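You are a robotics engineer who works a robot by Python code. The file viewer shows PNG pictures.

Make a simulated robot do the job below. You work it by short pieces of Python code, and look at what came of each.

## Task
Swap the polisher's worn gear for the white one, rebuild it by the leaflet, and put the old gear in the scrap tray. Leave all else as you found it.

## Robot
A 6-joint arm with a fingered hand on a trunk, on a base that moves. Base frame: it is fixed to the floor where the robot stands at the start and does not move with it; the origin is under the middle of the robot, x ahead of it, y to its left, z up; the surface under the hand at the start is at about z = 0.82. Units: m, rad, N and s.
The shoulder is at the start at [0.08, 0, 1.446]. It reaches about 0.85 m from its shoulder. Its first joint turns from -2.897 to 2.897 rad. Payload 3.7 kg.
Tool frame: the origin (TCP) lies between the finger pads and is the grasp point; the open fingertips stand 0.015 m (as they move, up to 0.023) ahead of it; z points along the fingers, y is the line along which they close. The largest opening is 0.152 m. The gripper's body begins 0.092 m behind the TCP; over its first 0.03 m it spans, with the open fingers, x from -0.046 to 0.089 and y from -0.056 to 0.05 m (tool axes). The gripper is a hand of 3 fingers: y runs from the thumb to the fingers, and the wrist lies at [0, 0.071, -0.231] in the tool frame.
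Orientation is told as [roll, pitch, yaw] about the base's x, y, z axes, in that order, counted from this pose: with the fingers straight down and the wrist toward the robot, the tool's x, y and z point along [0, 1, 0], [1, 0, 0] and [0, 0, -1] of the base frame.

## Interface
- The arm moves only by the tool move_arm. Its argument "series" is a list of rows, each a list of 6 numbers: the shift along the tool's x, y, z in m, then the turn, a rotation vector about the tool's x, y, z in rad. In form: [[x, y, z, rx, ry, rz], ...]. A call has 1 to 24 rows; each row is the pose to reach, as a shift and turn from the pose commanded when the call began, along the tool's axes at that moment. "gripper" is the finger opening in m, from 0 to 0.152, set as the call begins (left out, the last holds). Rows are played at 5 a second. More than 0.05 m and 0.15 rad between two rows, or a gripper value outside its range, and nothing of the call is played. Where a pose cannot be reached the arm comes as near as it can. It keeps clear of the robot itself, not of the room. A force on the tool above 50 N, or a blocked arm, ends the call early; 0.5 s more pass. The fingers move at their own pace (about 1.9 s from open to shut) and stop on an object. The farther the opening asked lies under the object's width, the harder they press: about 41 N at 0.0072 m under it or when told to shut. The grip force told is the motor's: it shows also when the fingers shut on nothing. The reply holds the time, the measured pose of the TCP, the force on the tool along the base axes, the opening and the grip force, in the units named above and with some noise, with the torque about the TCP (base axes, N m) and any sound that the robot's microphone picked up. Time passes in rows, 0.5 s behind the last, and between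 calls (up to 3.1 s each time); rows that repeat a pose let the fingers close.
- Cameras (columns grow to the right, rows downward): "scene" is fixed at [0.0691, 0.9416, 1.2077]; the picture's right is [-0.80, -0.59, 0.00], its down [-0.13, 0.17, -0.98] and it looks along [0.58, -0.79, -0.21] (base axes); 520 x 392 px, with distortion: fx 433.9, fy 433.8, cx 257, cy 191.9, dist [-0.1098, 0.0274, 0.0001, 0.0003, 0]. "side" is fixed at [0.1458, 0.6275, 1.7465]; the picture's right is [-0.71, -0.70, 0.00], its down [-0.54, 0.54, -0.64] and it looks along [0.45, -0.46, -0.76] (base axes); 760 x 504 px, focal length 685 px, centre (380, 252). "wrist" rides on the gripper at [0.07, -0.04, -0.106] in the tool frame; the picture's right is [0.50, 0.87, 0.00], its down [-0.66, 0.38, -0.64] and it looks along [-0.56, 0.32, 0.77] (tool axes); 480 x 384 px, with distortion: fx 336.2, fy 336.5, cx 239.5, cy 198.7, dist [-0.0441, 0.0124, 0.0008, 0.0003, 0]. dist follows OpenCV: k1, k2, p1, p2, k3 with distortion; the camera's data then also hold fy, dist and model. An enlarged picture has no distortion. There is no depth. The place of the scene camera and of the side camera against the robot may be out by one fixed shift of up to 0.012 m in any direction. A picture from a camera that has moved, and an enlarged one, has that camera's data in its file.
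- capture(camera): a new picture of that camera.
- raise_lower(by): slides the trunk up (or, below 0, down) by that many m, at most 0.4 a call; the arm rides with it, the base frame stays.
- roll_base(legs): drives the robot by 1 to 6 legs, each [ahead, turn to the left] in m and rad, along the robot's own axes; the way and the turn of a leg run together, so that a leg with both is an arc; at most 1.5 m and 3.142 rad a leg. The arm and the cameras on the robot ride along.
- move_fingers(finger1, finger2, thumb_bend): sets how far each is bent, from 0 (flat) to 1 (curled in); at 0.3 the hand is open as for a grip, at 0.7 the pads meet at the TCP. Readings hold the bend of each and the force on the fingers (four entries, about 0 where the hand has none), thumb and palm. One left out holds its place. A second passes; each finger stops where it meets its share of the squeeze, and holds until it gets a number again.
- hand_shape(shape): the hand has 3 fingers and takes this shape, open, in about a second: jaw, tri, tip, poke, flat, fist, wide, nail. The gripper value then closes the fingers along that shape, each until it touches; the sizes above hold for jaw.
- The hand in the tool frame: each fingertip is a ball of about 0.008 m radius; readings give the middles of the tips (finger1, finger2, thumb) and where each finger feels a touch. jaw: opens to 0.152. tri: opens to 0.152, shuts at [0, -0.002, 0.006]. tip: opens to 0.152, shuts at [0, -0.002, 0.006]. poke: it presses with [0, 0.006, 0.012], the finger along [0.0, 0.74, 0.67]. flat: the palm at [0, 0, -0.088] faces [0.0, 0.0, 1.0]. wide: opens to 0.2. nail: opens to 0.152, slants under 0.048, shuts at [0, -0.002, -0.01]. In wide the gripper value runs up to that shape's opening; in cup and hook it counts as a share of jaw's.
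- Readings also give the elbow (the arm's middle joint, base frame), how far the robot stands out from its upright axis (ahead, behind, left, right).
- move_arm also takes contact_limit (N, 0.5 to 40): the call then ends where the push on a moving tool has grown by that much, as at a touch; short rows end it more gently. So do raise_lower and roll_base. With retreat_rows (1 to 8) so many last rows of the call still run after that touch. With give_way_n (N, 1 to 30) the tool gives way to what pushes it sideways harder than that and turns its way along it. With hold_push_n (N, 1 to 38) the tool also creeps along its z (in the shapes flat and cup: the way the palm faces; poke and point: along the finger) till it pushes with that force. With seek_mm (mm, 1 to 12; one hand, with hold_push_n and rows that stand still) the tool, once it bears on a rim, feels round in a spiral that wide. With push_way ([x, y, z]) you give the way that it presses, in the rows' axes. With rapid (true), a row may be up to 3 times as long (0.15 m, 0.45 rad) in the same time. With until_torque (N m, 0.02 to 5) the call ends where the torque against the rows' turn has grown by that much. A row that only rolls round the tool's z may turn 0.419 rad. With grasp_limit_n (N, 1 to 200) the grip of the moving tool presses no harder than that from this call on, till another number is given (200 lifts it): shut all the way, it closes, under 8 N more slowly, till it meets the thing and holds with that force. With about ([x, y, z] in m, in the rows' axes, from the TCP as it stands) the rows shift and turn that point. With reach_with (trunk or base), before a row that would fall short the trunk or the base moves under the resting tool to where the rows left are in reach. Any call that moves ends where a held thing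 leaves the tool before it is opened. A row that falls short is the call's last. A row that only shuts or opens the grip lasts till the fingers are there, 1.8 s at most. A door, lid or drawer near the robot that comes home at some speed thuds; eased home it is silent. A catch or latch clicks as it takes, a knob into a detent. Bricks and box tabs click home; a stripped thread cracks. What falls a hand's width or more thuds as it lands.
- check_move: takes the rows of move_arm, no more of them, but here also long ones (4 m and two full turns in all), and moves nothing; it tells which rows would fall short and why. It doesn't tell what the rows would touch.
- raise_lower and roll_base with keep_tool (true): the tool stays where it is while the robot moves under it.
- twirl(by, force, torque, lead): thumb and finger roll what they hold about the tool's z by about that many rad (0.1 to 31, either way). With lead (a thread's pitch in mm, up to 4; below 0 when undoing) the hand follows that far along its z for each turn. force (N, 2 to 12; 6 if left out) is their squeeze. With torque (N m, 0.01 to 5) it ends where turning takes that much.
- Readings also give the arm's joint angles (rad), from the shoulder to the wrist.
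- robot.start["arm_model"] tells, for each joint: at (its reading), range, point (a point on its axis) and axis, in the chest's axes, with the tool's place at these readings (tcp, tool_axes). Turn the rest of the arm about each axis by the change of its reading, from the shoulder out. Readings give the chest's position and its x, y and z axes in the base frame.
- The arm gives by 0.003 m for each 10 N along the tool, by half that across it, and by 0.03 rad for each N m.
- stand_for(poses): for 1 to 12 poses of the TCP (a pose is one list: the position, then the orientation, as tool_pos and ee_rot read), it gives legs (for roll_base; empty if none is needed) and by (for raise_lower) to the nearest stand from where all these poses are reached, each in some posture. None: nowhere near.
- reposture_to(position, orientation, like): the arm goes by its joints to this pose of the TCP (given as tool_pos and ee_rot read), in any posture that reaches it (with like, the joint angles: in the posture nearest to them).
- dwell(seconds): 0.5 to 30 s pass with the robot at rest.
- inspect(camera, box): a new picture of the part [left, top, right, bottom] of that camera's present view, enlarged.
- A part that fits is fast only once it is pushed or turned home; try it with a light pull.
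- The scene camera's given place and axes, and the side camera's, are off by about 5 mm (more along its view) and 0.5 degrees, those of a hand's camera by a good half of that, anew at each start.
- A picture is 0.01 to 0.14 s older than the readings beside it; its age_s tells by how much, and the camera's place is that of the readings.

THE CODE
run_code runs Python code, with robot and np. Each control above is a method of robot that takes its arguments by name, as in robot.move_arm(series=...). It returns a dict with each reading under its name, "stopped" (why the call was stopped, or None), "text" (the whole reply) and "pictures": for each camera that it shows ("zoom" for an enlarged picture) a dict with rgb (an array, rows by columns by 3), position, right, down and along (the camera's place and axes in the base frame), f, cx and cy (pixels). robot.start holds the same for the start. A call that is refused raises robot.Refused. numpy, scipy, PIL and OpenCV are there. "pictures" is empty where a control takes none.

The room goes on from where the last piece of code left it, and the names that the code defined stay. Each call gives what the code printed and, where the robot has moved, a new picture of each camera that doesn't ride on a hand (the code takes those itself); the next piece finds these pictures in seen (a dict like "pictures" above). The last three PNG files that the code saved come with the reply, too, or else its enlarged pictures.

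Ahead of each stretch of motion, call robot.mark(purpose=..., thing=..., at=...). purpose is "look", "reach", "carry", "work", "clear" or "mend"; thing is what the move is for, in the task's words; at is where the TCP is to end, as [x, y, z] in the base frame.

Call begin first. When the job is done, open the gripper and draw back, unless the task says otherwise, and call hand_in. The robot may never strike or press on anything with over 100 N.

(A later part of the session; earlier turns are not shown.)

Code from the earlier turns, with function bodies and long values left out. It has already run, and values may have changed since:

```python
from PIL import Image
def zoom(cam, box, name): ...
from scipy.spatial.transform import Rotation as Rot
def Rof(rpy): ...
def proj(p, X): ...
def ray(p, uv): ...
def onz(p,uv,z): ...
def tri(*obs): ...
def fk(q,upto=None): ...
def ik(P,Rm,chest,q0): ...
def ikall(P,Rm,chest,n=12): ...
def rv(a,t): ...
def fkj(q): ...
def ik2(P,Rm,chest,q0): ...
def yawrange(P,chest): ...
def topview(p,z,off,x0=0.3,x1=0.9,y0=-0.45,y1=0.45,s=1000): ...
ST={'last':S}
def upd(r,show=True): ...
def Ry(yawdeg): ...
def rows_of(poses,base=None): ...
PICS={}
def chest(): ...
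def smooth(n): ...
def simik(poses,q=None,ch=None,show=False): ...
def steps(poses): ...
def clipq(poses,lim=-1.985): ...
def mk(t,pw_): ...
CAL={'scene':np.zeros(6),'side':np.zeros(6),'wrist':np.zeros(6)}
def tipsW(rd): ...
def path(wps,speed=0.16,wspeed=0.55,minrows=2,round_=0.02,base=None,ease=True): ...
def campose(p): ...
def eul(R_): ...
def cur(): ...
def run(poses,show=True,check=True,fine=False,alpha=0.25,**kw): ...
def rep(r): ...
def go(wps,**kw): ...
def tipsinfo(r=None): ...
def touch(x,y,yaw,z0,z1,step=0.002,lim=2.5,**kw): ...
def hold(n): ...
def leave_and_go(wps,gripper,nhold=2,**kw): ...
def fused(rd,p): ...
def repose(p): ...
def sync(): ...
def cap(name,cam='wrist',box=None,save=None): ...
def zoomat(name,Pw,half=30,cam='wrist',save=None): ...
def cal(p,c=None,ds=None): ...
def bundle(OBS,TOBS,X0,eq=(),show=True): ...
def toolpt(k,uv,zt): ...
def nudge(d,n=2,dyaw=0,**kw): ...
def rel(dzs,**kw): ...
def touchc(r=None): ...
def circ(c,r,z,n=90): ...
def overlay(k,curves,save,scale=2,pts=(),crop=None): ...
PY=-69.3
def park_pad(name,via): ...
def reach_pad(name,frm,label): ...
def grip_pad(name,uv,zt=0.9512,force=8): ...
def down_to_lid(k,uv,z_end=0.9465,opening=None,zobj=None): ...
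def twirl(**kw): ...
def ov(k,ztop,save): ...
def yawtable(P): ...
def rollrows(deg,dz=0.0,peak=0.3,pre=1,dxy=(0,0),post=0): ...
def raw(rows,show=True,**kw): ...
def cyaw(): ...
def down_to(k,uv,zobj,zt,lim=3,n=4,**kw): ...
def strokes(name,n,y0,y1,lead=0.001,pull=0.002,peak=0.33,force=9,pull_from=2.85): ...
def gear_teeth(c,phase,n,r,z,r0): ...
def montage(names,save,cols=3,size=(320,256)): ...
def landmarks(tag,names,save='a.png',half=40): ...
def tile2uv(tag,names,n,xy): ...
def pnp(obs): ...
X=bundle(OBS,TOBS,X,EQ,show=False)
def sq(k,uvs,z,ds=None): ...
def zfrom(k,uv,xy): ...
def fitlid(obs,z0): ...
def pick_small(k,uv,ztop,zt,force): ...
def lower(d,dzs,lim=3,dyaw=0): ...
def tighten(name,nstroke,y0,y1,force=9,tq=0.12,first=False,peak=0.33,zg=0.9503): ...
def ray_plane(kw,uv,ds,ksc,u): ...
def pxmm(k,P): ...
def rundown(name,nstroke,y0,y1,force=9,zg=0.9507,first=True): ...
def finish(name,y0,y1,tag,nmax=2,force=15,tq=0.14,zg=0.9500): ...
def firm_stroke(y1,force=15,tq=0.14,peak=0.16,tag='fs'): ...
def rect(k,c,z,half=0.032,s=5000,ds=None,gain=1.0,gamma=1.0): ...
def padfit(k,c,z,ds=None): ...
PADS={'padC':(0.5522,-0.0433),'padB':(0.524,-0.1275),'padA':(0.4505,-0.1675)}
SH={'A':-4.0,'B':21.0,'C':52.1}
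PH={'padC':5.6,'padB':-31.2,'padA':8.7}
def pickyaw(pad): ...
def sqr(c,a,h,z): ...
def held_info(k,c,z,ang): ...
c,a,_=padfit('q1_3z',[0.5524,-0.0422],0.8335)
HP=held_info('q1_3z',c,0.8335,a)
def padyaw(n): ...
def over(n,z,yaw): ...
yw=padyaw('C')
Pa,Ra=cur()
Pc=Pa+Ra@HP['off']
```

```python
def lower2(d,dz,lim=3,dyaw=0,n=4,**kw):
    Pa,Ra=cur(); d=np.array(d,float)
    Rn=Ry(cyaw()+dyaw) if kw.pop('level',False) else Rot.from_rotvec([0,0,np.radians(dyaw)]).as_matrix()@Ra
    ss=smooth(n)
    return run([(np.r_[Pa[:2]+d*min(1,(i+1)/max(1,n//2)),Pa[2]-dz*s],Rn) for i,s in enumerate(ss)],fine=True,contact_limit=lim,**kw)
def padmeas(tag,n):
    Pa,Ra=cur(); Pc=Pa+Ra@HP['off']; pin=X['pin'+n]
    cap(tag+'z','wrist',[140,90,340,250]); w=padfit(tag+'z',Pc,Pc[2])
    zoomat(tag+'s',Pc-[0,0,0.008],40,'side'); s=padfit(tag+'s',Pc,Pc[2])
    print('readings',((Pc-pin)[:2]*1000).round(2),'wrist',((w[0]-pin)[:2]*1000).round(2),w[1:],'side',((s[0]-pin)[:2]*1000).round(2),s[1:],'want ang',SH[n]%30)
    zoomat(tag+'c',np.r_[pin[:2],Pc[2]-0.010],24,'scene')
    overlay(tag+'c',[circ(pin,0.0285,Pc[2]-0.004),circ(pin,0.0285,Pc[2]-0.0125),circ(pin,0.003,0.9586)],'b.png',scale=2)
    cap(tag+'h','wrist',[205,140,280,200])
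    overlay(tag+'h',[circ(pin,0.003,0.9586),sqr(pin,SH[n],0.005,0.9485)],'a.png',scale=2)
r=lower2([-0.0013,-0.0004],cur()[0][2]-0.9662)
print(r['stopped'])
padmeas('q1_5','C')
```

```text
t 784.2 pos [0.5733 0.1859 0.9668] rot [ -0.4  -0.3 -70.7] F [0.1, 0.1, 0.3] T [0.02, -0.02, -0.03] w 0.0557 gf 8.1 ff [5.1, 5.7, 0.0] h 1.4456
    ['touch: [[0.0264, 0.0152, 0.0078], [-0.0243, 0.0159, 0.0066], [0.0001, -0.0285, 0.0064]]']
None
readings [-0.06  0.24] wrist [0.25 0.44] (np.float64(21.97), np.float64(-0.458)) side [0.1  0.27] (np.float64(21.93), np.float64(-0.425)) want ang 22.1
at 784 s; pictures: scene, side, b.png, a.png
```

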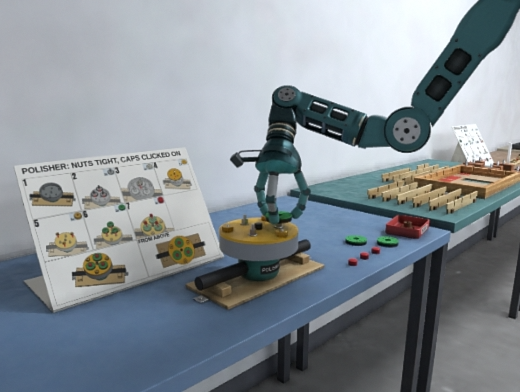

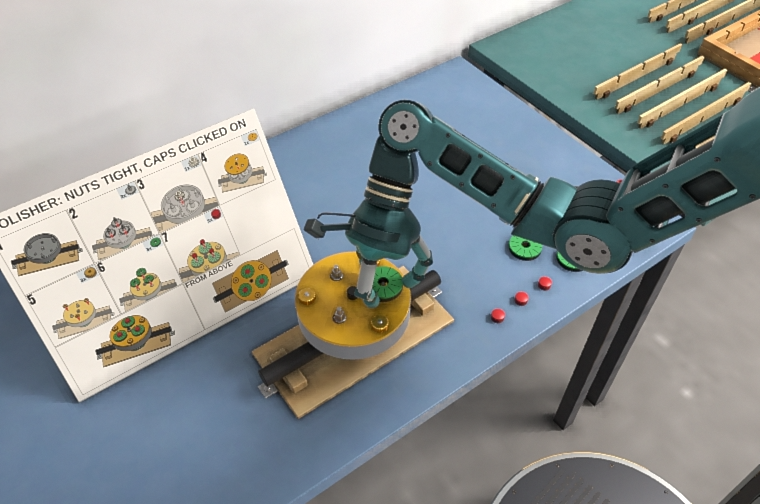

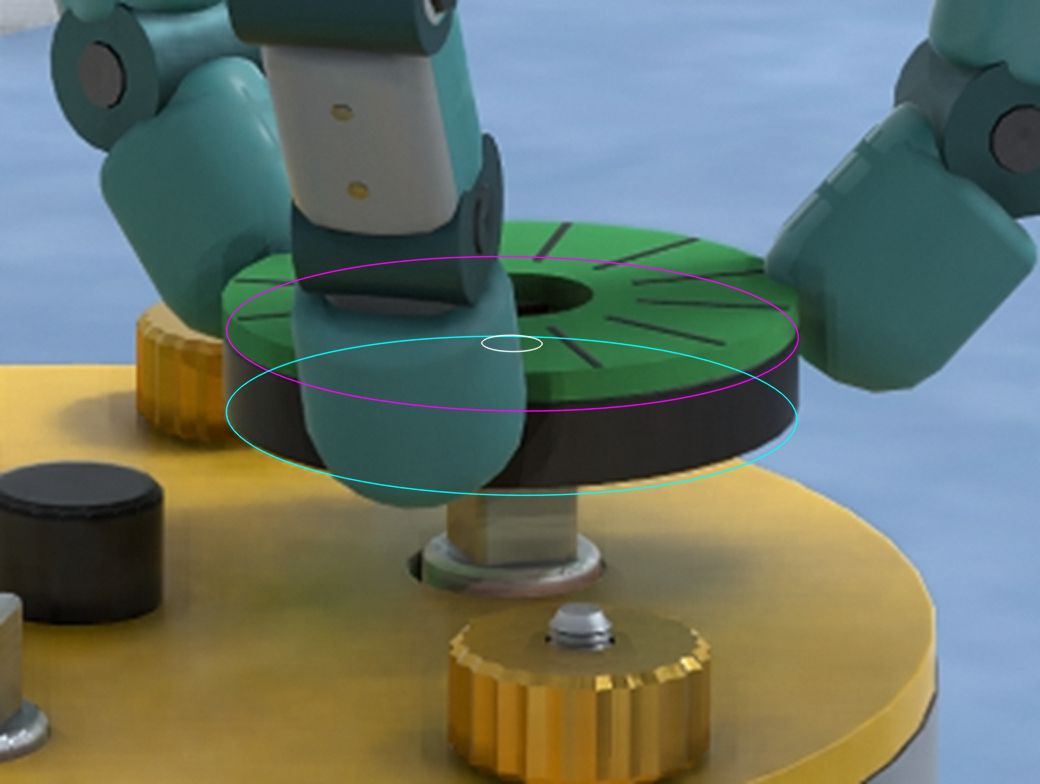

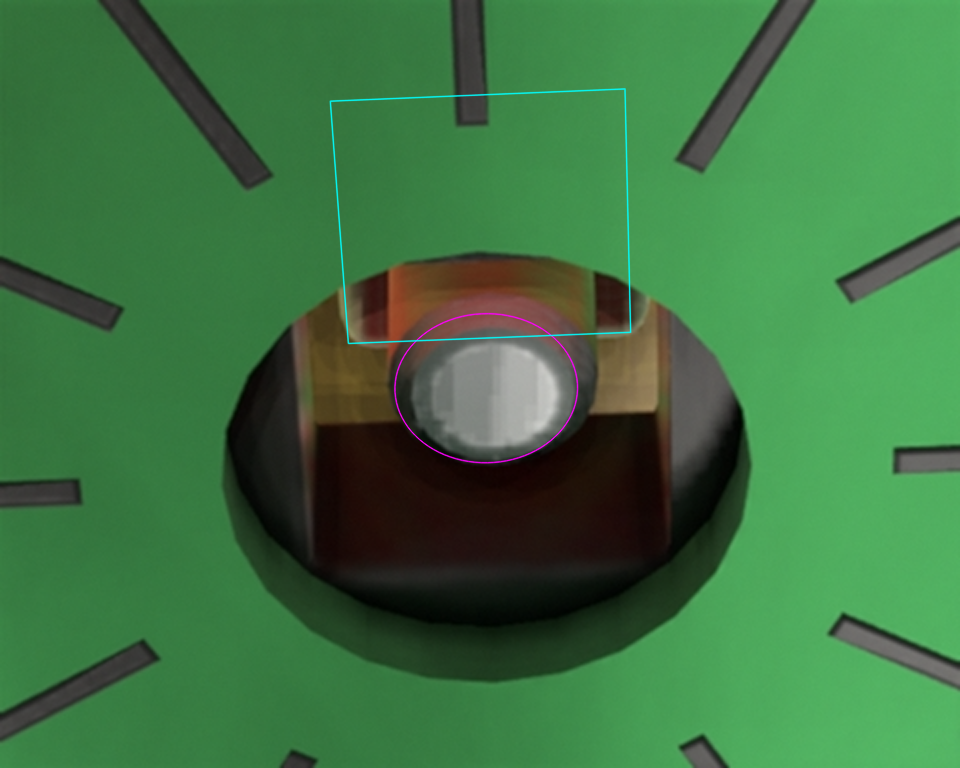

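```python
z0=cur()[0][2]
r=lower([0.0,-0.0002],[0.0025,0.005,0.0075,0.010,0.012,0.0135,z0-0.9522],lim=2.5)
print(r['stopped'])
padmeas('q1_6','C')
```

```text
t 785.9 pos [0.5734 0.1848 0.9528] rot [ -0.4  -0.3 -70.6] F [0.4, -0.4, 0.5] T [0.0, -0.01, 0.02] w 0.0544 gf 8.0 ff [5.6, 6.1, 0.0] h 1.4456
    ['touch: [[0.0255, 0.0145, 0.0081], [-0.0243, 0.0158, 0.0067], [0.0, -0.0276, 0.0085]]']
None
readings [ 0.02 -0.87] wrist [ 0.27 -0.56] (np.float64(21.83), np.float64(-0.451)) side [0.29 0.15] (np.float64(22.19), np.float64(-0.414)) want ang 22.1
at 786 s; pictures: scene, side, b.png, a.png
```

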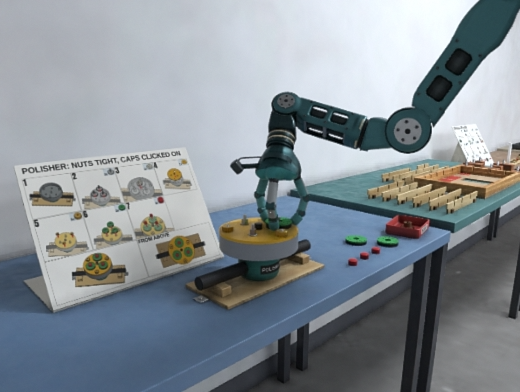

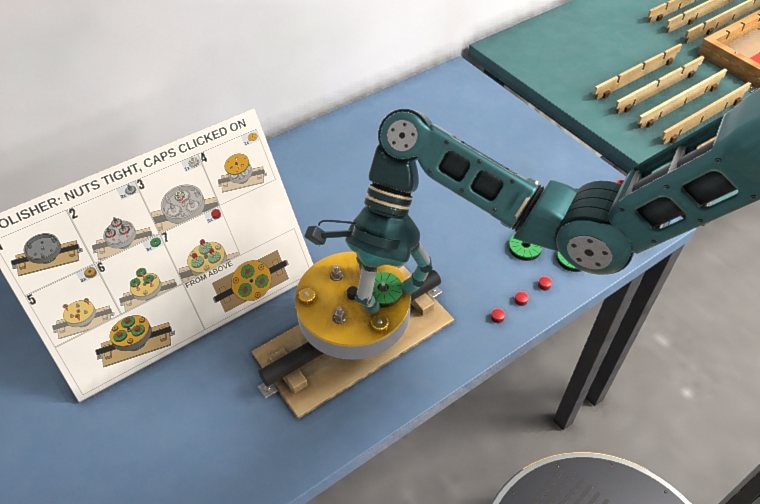

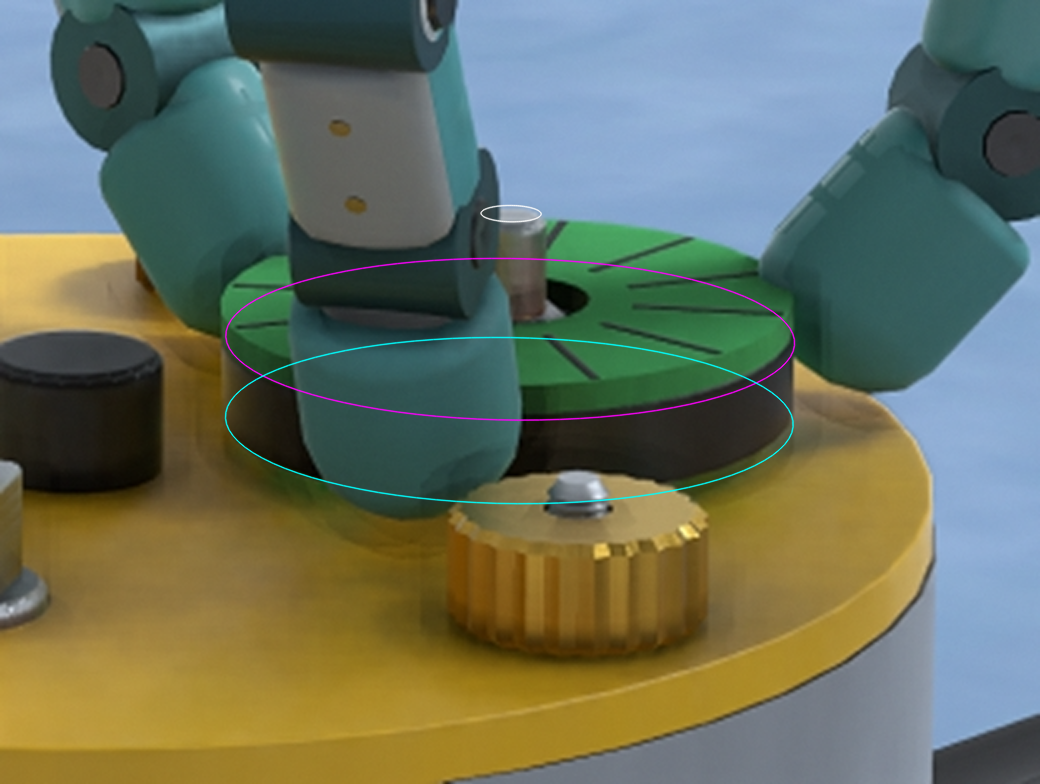

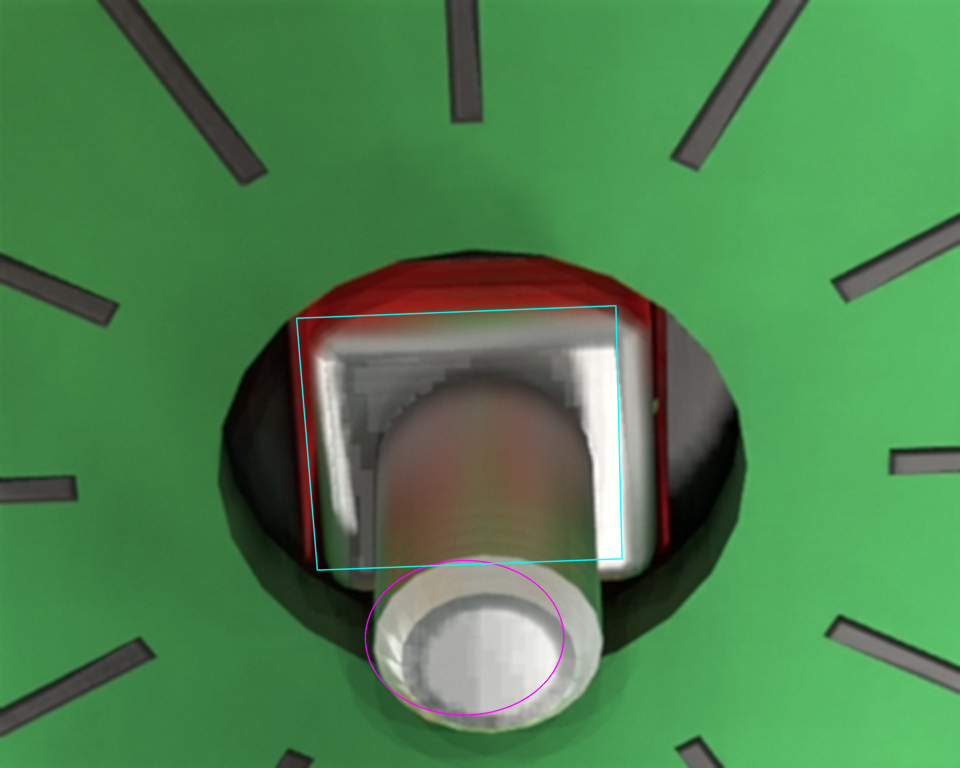

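```python
r=rel([-0.0008,-0.0016],contact_limit=2)
print(r['stopped'])
p=cap('q1_7h','wrist',[205,140,280,200])
Pa,Ra=cur(); pin=X['pinC']
zoomat('q1_7c',np.r_[pin[:2],0.945],24,'scene')
overlay('q1_7c',[circ(pin,0.0285,0.938),circ(pin,0.0285,0.9503),circ(pin,0.003,0.9586)],'b.png',scale=2)
overlay('q1_7h',[circ(pin,0.003,0.9586),sqr(pin,SH['C'],0.005,0.9485)],'a.png',scale=2)
```

```text
t 787.2 pos [0.5733 0.1847 0.9527] rot [ -0.3  -0.3 -70.6] F [0.5, -0.4, 1.7] T [0.02, -0.01, 0.04] w 0.0544 gf 7.3 ff [6.0, 5.8, 0.1] h 1.4455
    ['touch: [[0.0265, 0.0146, 0.0081], [-0.0239, 0.0155, 0.0063], [-0.0008, -0.0283, 0.0079]]', "stopped in row 2: the force on the tool changed by as much as was asked; the commanded pose now lies on the row's line, as far along as the tool got"]
stopped in row 2: the force on the tool changed by as much as was asked; the commanded pose now lies on the row's line, as far along as the tool got
at 787 s; pictures: scene, side, b.png, a.png
```

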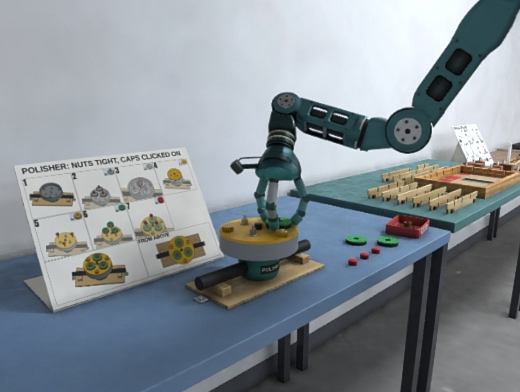

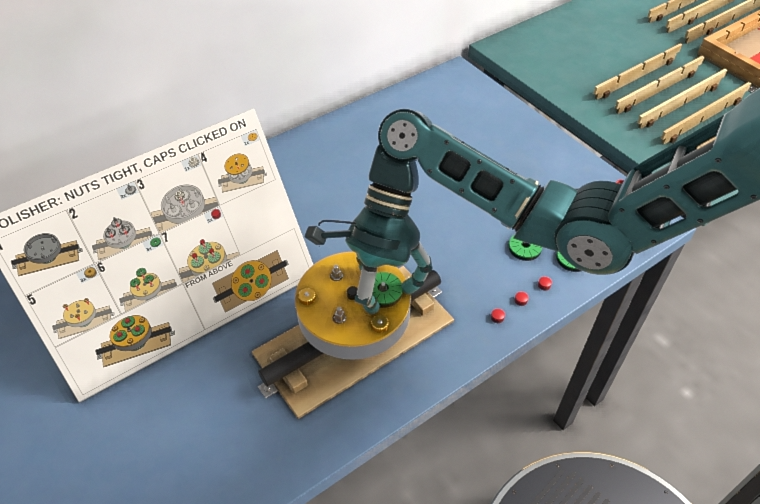

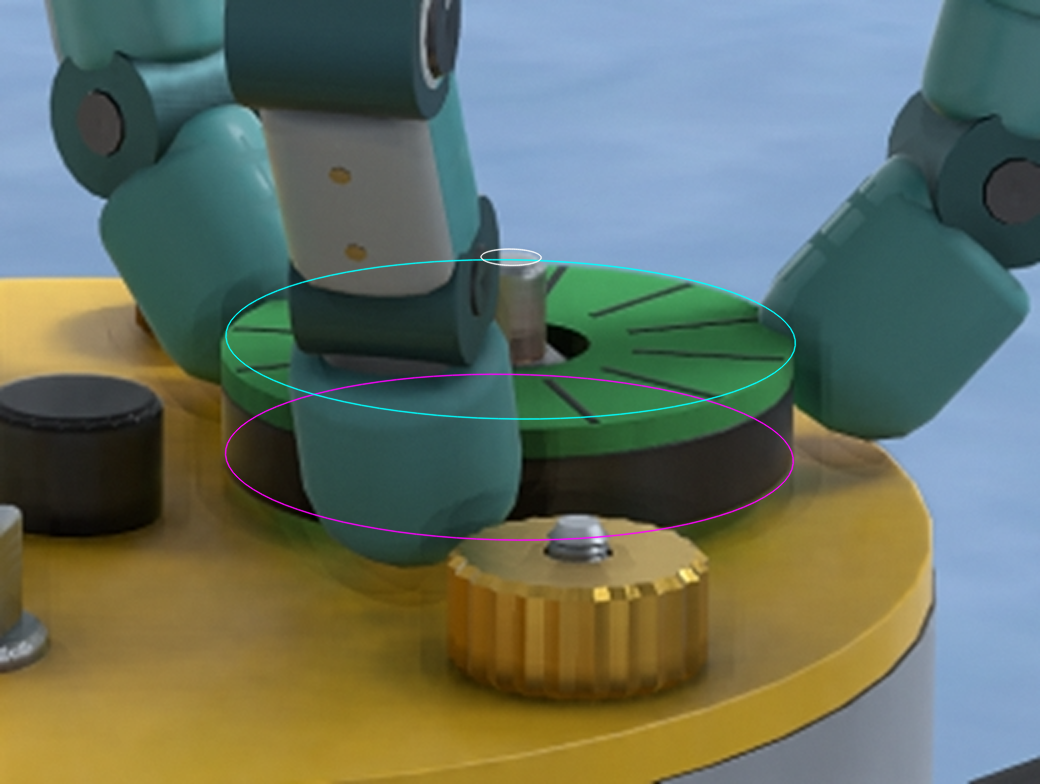

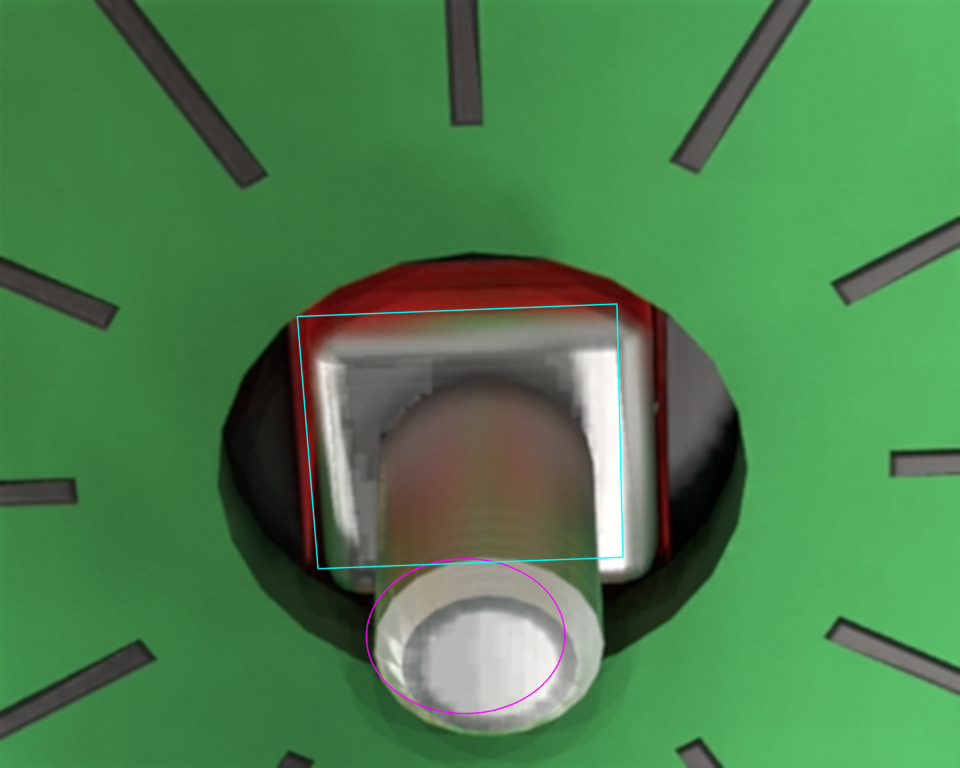

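```python
def pad_next(pad,label):
    Pc,_=ST['cmd']; y0=cyaw(); c=PADS[pad][0]; yw=pickyaw(pad)
    robot.mark(purpose='clear',thing='green pad, seated',at=list(np.r_[Pc[:2],0.985]))
    ps=hold(2)+path([(np.r_[Pc[:2],0.99],y0),((0.553,0.03,0.982),-104),(np.r_[c[:2],0.905],yw),(np.r_[c[:2],0.858],yw)],base=ST['cmd'],round_=[0.016,0.06,0.03],speed=0.17)
    print(len(ps),yw)
    robot.mark(purpose='reach',thing=label,at=list(np.r_[c[:2],0.8362]))
    return run(ps,gripper=0.064)
r=pad_next('padB','second green pad')
cap('q2_1z','wrist',[160,70,320,198],'a.png')
print(padfit('q2_1z',PADS['padB'][0],0.8335))
```

```text
18 -121.5
t 791.9 pos [ 0.5238 -0.1264  0.8567] rot [   0.1    0.3 -121.8] F [-0.6, 0.0, -0.1] T [0.01, 0.02, 0.05] w 0.0646 gf 0.0 ff [0.0, 0.1, 0.1] h 1.4456
(array([ 0.5242, -0.1272,  0.8335]), np.float64(28.93), np.float64(-0.482))
at 792 s; pictures: scene, side, a.png
```

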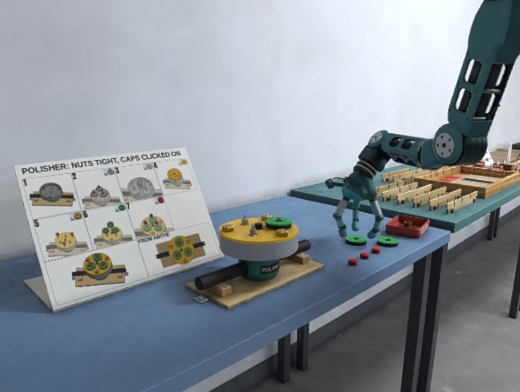

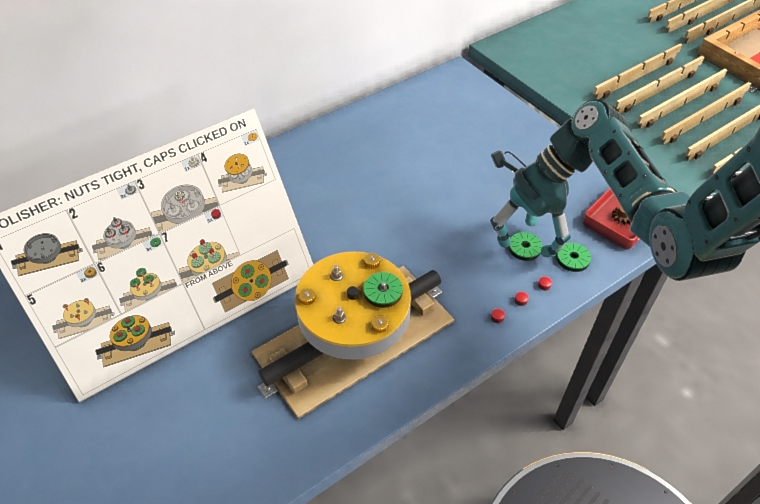

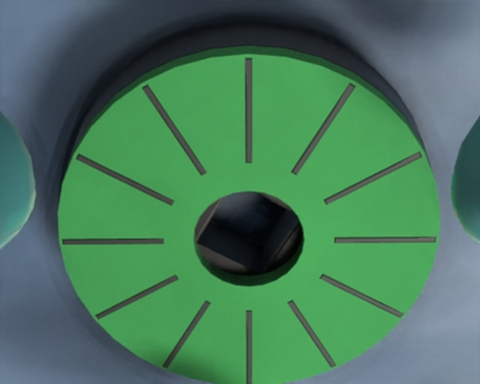

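```python
def shaftcheck(names,tag):
    ims=[]
    for n in names:
        P=X['pin'+n].copy(); P[2]=0.948
        zoomat(tag+n,P,22,'side')
        overlay(tag+n,[sqr(P,SH[n],0.005,0.9485),circ(P,0.003,0.9586)],'t.png',scale=1)
        ims.append(np.hstack([np.array(Image.open('t.png'))[100:450,230:530],PICS[tag+n]['rgb'][100:450,230:530],PICS['shz'+n]['rgb'][100:450,230:530]]))
    Image.fromarray(np.vstack(ims)).save('c.png')
cap('q2_2z','wrist',[205,118,280,178])
c,a,_=padfit('q2_1z',PADS['padB'][0],0.8335)
overlay('q2_2z',[sqr(c,PH['padB'],0.0057,0.8303),sqr(c,PH['padB'],0.0057,0.821)],'a.png')
shaftcheck('AB','sh2')
```

```text
at 792 s; pictures: a.png, t.png, c.png
```

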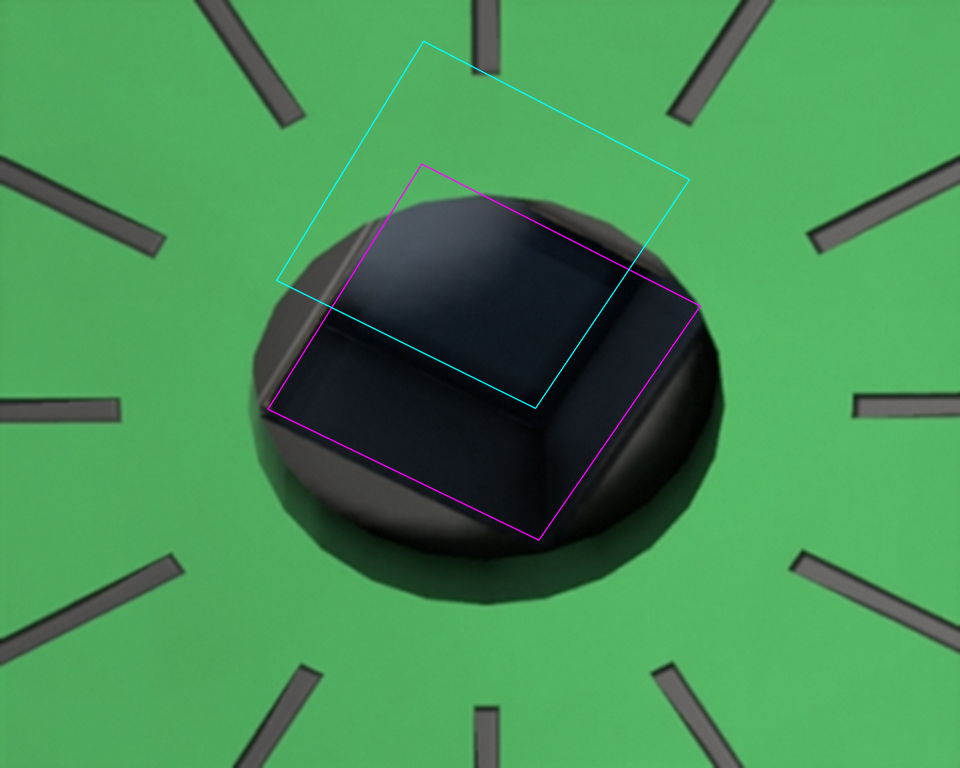

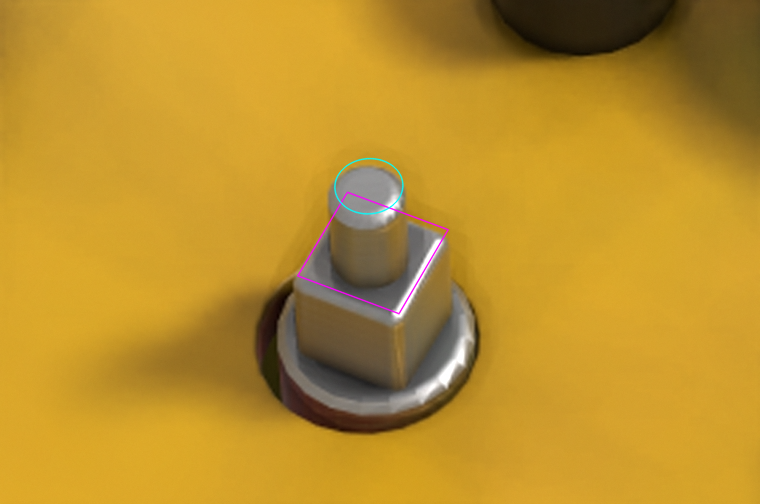

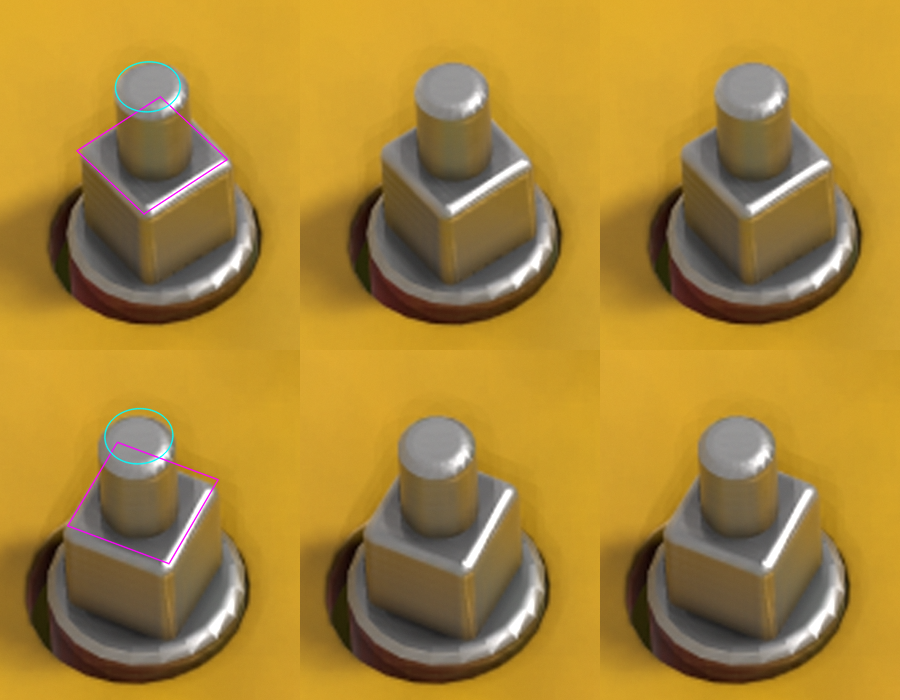

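```python
def pad_pick(pad,k,tag):
    global HP
    c,a,_=padfit(k,PADS[pad][0],0.8335); Pa,Ra=cur()
    dz=Pa[2]-0.8364
    r=lower(c[:2]-Pa[:2],[dz*s for s in (0.25,0.55,0.8,0.95,1.0)],lim=3,dyaw=pickyaw(pad)-cyaw())
    if r['stopped']: return False
    r=run(hold(3),gripper=0.04,grasp_limit_n=8,check=False)
    cap(tag,'wrist',[140,90,340,250],'a.png')
    c,a,q=padfit(tag,c,0.8335); ang=PH[pad]+((a-PH[pad]+15)%30-15)
    HP=held_info(tag,c,0.8335,ang); print(c,ang,q,HP)
    return 0.052<r['grip_width']<0.059 and r['gripper_force']>5 and np.linalg.norm(HP['off'][:2])<0.003
def pad_carry(n,label):
    yw=padyaw(n); print(yw,over(n,0.979,yw)); assert abs(yw-PY)<5
    robot.mark(purpose='carry',thing=label,at=list(over(n,0.953,yw)))
    Pa,_=cur(); y0=cyaw()
    return go([(Pa+[0,0,0.07],y0),((0.553,0.03,0.987),-104),(over(n,0.993,yw),yw),(over(n,0.980,yw),yw)],round_=[0.04,0.06,0.012],speed=0.16)
if pad_pick('padB','q2_1z','q2_3z'):
    r=pad_carry('B','second green pad onto its shaft')
    padmeas('q2_4','B')
```

```text
t 793.3 pos [ 0.5233 -0.1272  0.8355] rot [   0.1    0.2 -121.7] F [0.5, 0.3, 0.3] T [-0.02, -0.03, -0.03] w 0.0646 gf 0.0 ff [0.0, 0.0, 0.0] h 1.4456
t 794.5 pos [ 0.5234 -0.1273  0.8357] rot [   0.1    0.2 -121.7] F [0.1, 0.4, -0.2] T [-0.01, -0.01, 0.0] w 0.0561 gf 8.1 ff [5.8, 5.9, 0.0] h 1.4456
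    ['mean force: [-0.2, -0.08, 0.07]', 'touch: [[0.0257, 0.0128, 0.0074], [-0.0255, 0.0147, 0.0065], [-0.0007, -0.0296, 0.0058]]']
[ 0.5231 -0.1272  0.8335] -30.19000000000001 -0.457 {'off': array([-0.0003,  0.0001,  0.0022]), 'ang': np.float64(91.41105712917188)}
-70.41105712917188 [0.5863 0.2607 0.979 ]
t 798.8 pos [0.5855 0.2607 0.9797] rot [ -0.   -0.1 -70.4] F [-0.4, -0.7, -0.1] T [0.04, 0.0, 0.01] w 0.0561 gf 7.9 ff [5.4, 5.6, 0.1] h 1.4456
    ['touch: [[0.025, 0.0146, 0.0073], [-0.0248, 0.0156, 0.0066], [-0.0007, -0.0294, 0.0066]]']
readings [-0.79 -0.  ] wrist [-0.54  0.03] (np.float64(21.35), np.float64(-0.473)) side [-0.66  0.82] (np.float64(21.23), np.float64(-0.525)) want ang 21.0
at 799 s; pictures: scene, side, b.png, a.png
```

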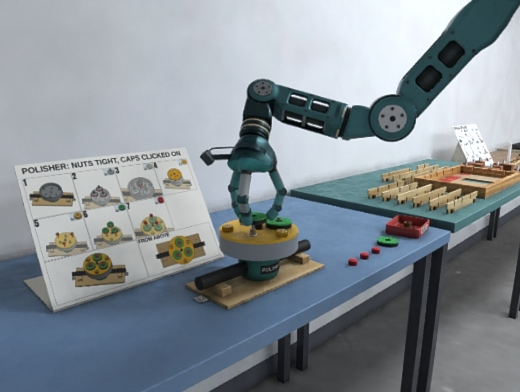

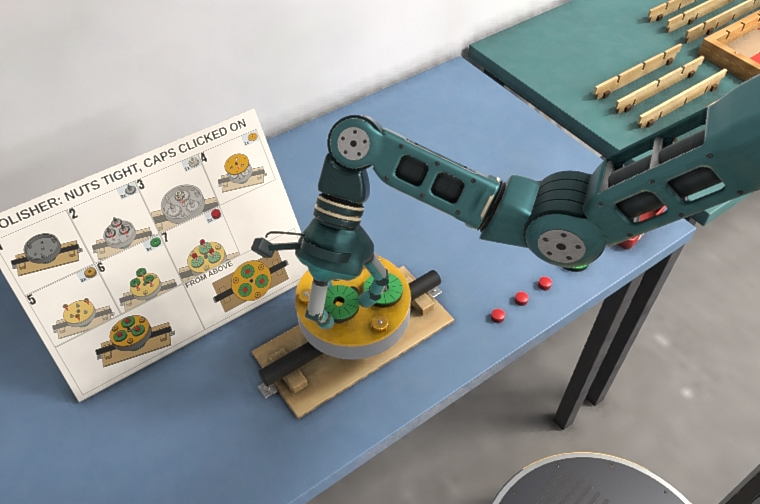

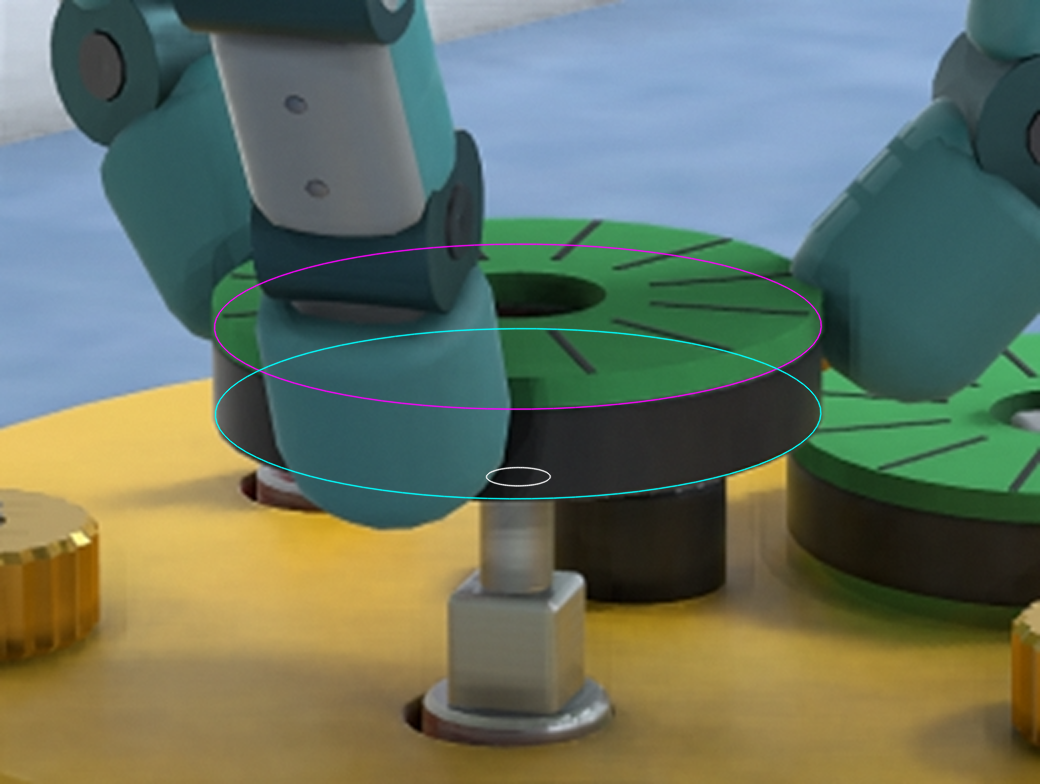

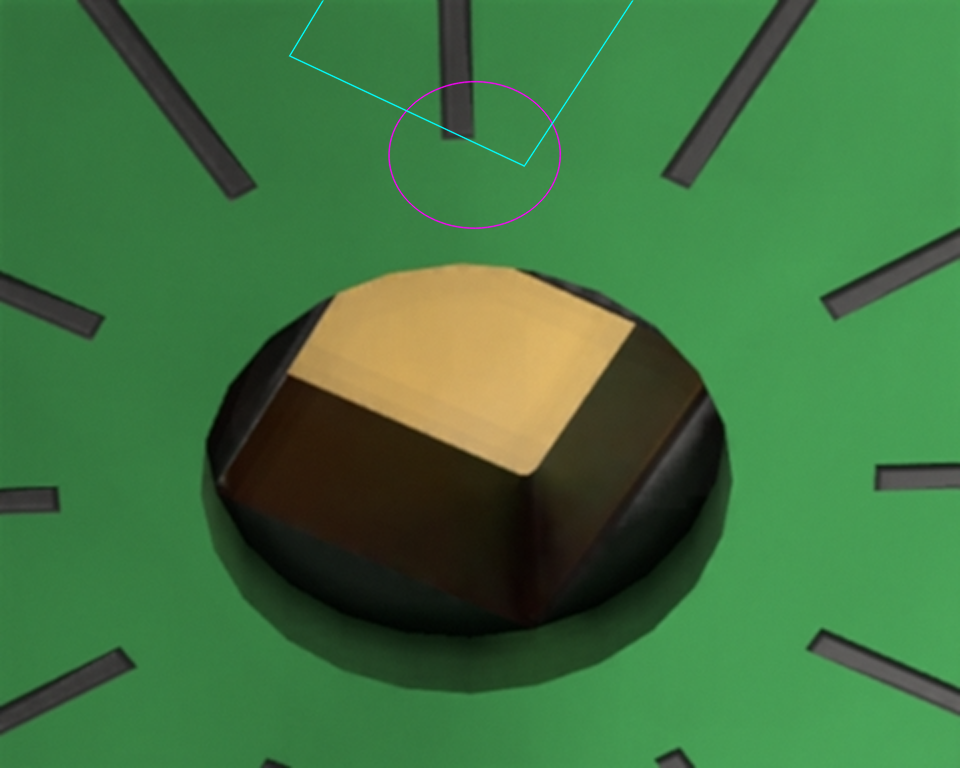

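```python
def pad_down(d,dyaw=0):
    z0=cur()[0][2]; zseat=0.9497+HP['off'][2]; ztouch=zseat+0.0105
    zs=[z0-0.002,z0-0.006,(z0-0.006+ztouch+0.003)/2,ztouch+0.003,ztouch+0.001,ztouch-0.001,ztouch-0.003,ztouch-0.006,ztouch-0.0085,zseat,zseat-0.001,zseat-0.002]
    print('seat',zseat)
    r=lower(d,[z0-z for z in zs],lim=2.2,dyaw=dyaw); return r
r=pad_down([0.0002,-0.0001],-0.2)
padmeas('q2_5','B')
```

```text
seat 0.9518982000723927
t 802.2 pos [0.5864 0.2614 0.9519] rot [ -0.   -0.  -70.4] F [-0.3, 0.0, 0.7] T [0.04, 0.0, -0.01] w 0.0553 gf 8.3 ff [6.1, 6.0, 0.1] h 1.4456
    ['touch: [[0.0254, 0.0141, 0.0065], [-0.0252, 0.015, 0.0074], [-0.0011, -0.0292, 0.0053]]', "stopped in row 12: the force on the tool changed by as much as was asked; the commanded pose now lies on the row's line, as far along as the tool got"]
readings [0.07 0.67] wrist [0.12 0.86] (np.float64(21.33), np.float64(-0.464)) side [0.24 0.38] (np.float64(21.25), np.float64(-0.52)) want ang 21.0
at 802 s; pictures: scene, side, b.png, a.png
```

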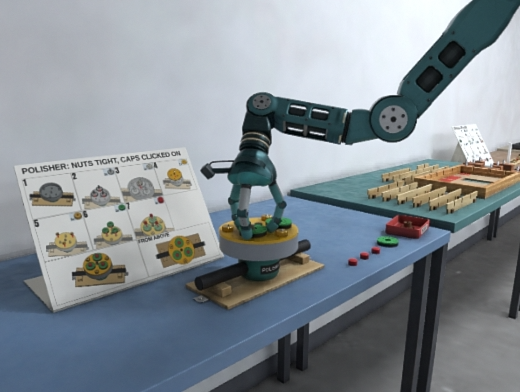

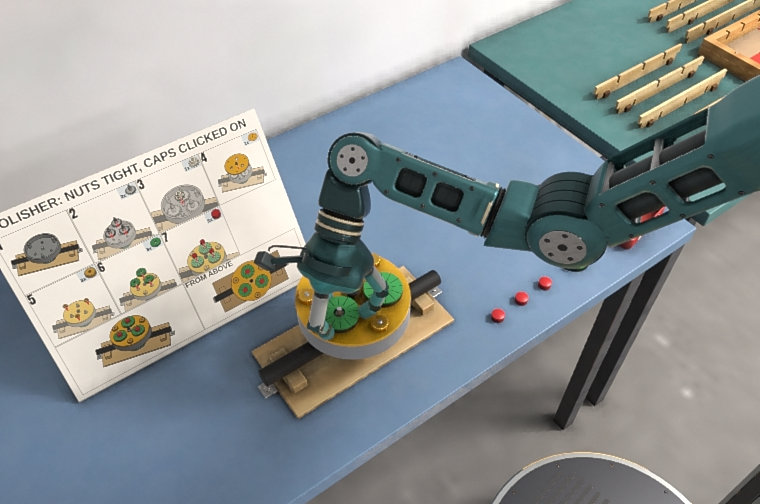

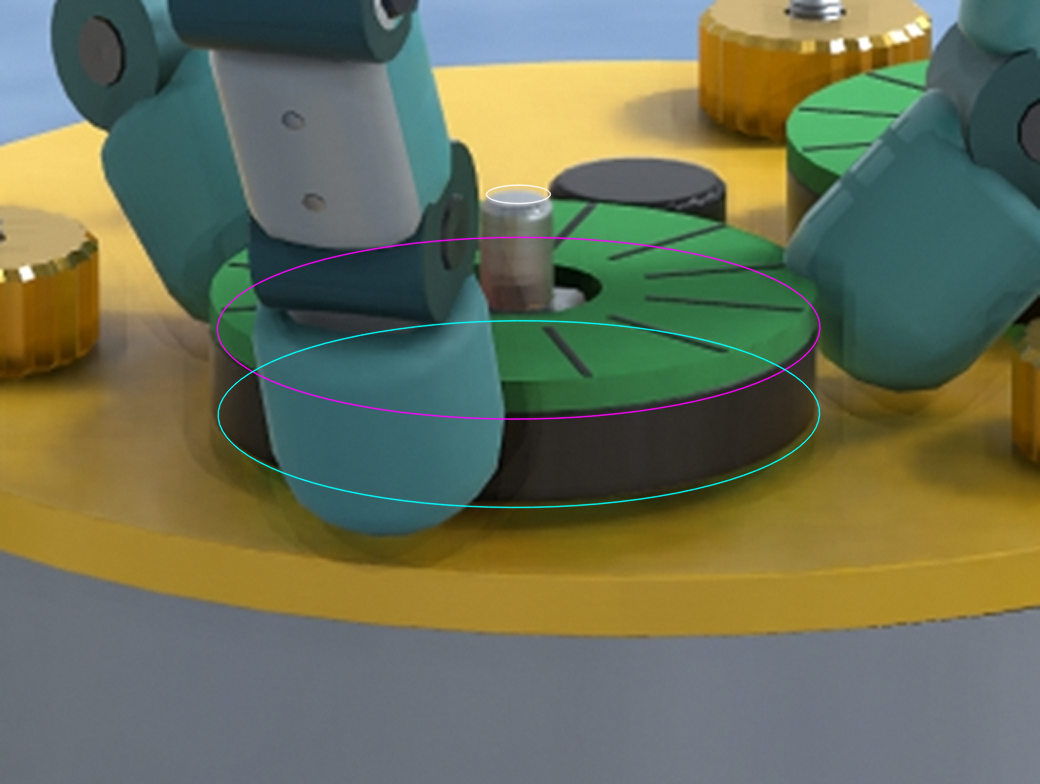

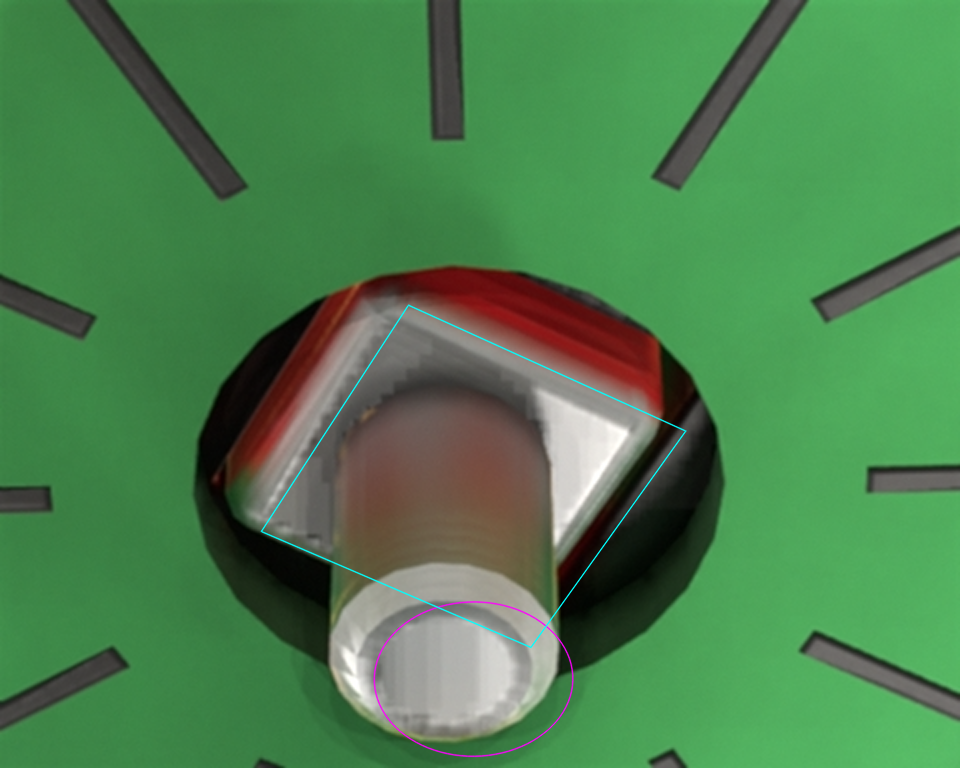

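```python
r=pad_next('padA','third green pad')
cap('q3_1z','wrist',[160,70,320,198],'b.png')
c,a,q=padfit('q3_1z',PADS['padA'][0],0.8335); print(c,a,q)
cap('q3_2z','wrist',[205,118,280,178])
overlay('q3_2z',[sqr(c,PH['padA'],0.0057,0.8303),sqr(c,PH['padA'],0.0057,0.821)],'a.png')
shaftcheck('A','sh3')
```

```text
22 -146.6
t 807.7 pos [ 0.4484 -0.1687  0.8569] rot [  -0.2   -0.1 -146.7] F [-0.4, 0.4, 0.2] T [0.01, 0.01, 0.02] w 0.0647 gf 0.0 ff [0.0, 0.0, 0.1] h 1.4456
[ 0.4486 -0.1676  0.8335] 8.92 -0.535
at 808 s; pictures: scene, side, a.png, t.png, c.png
```

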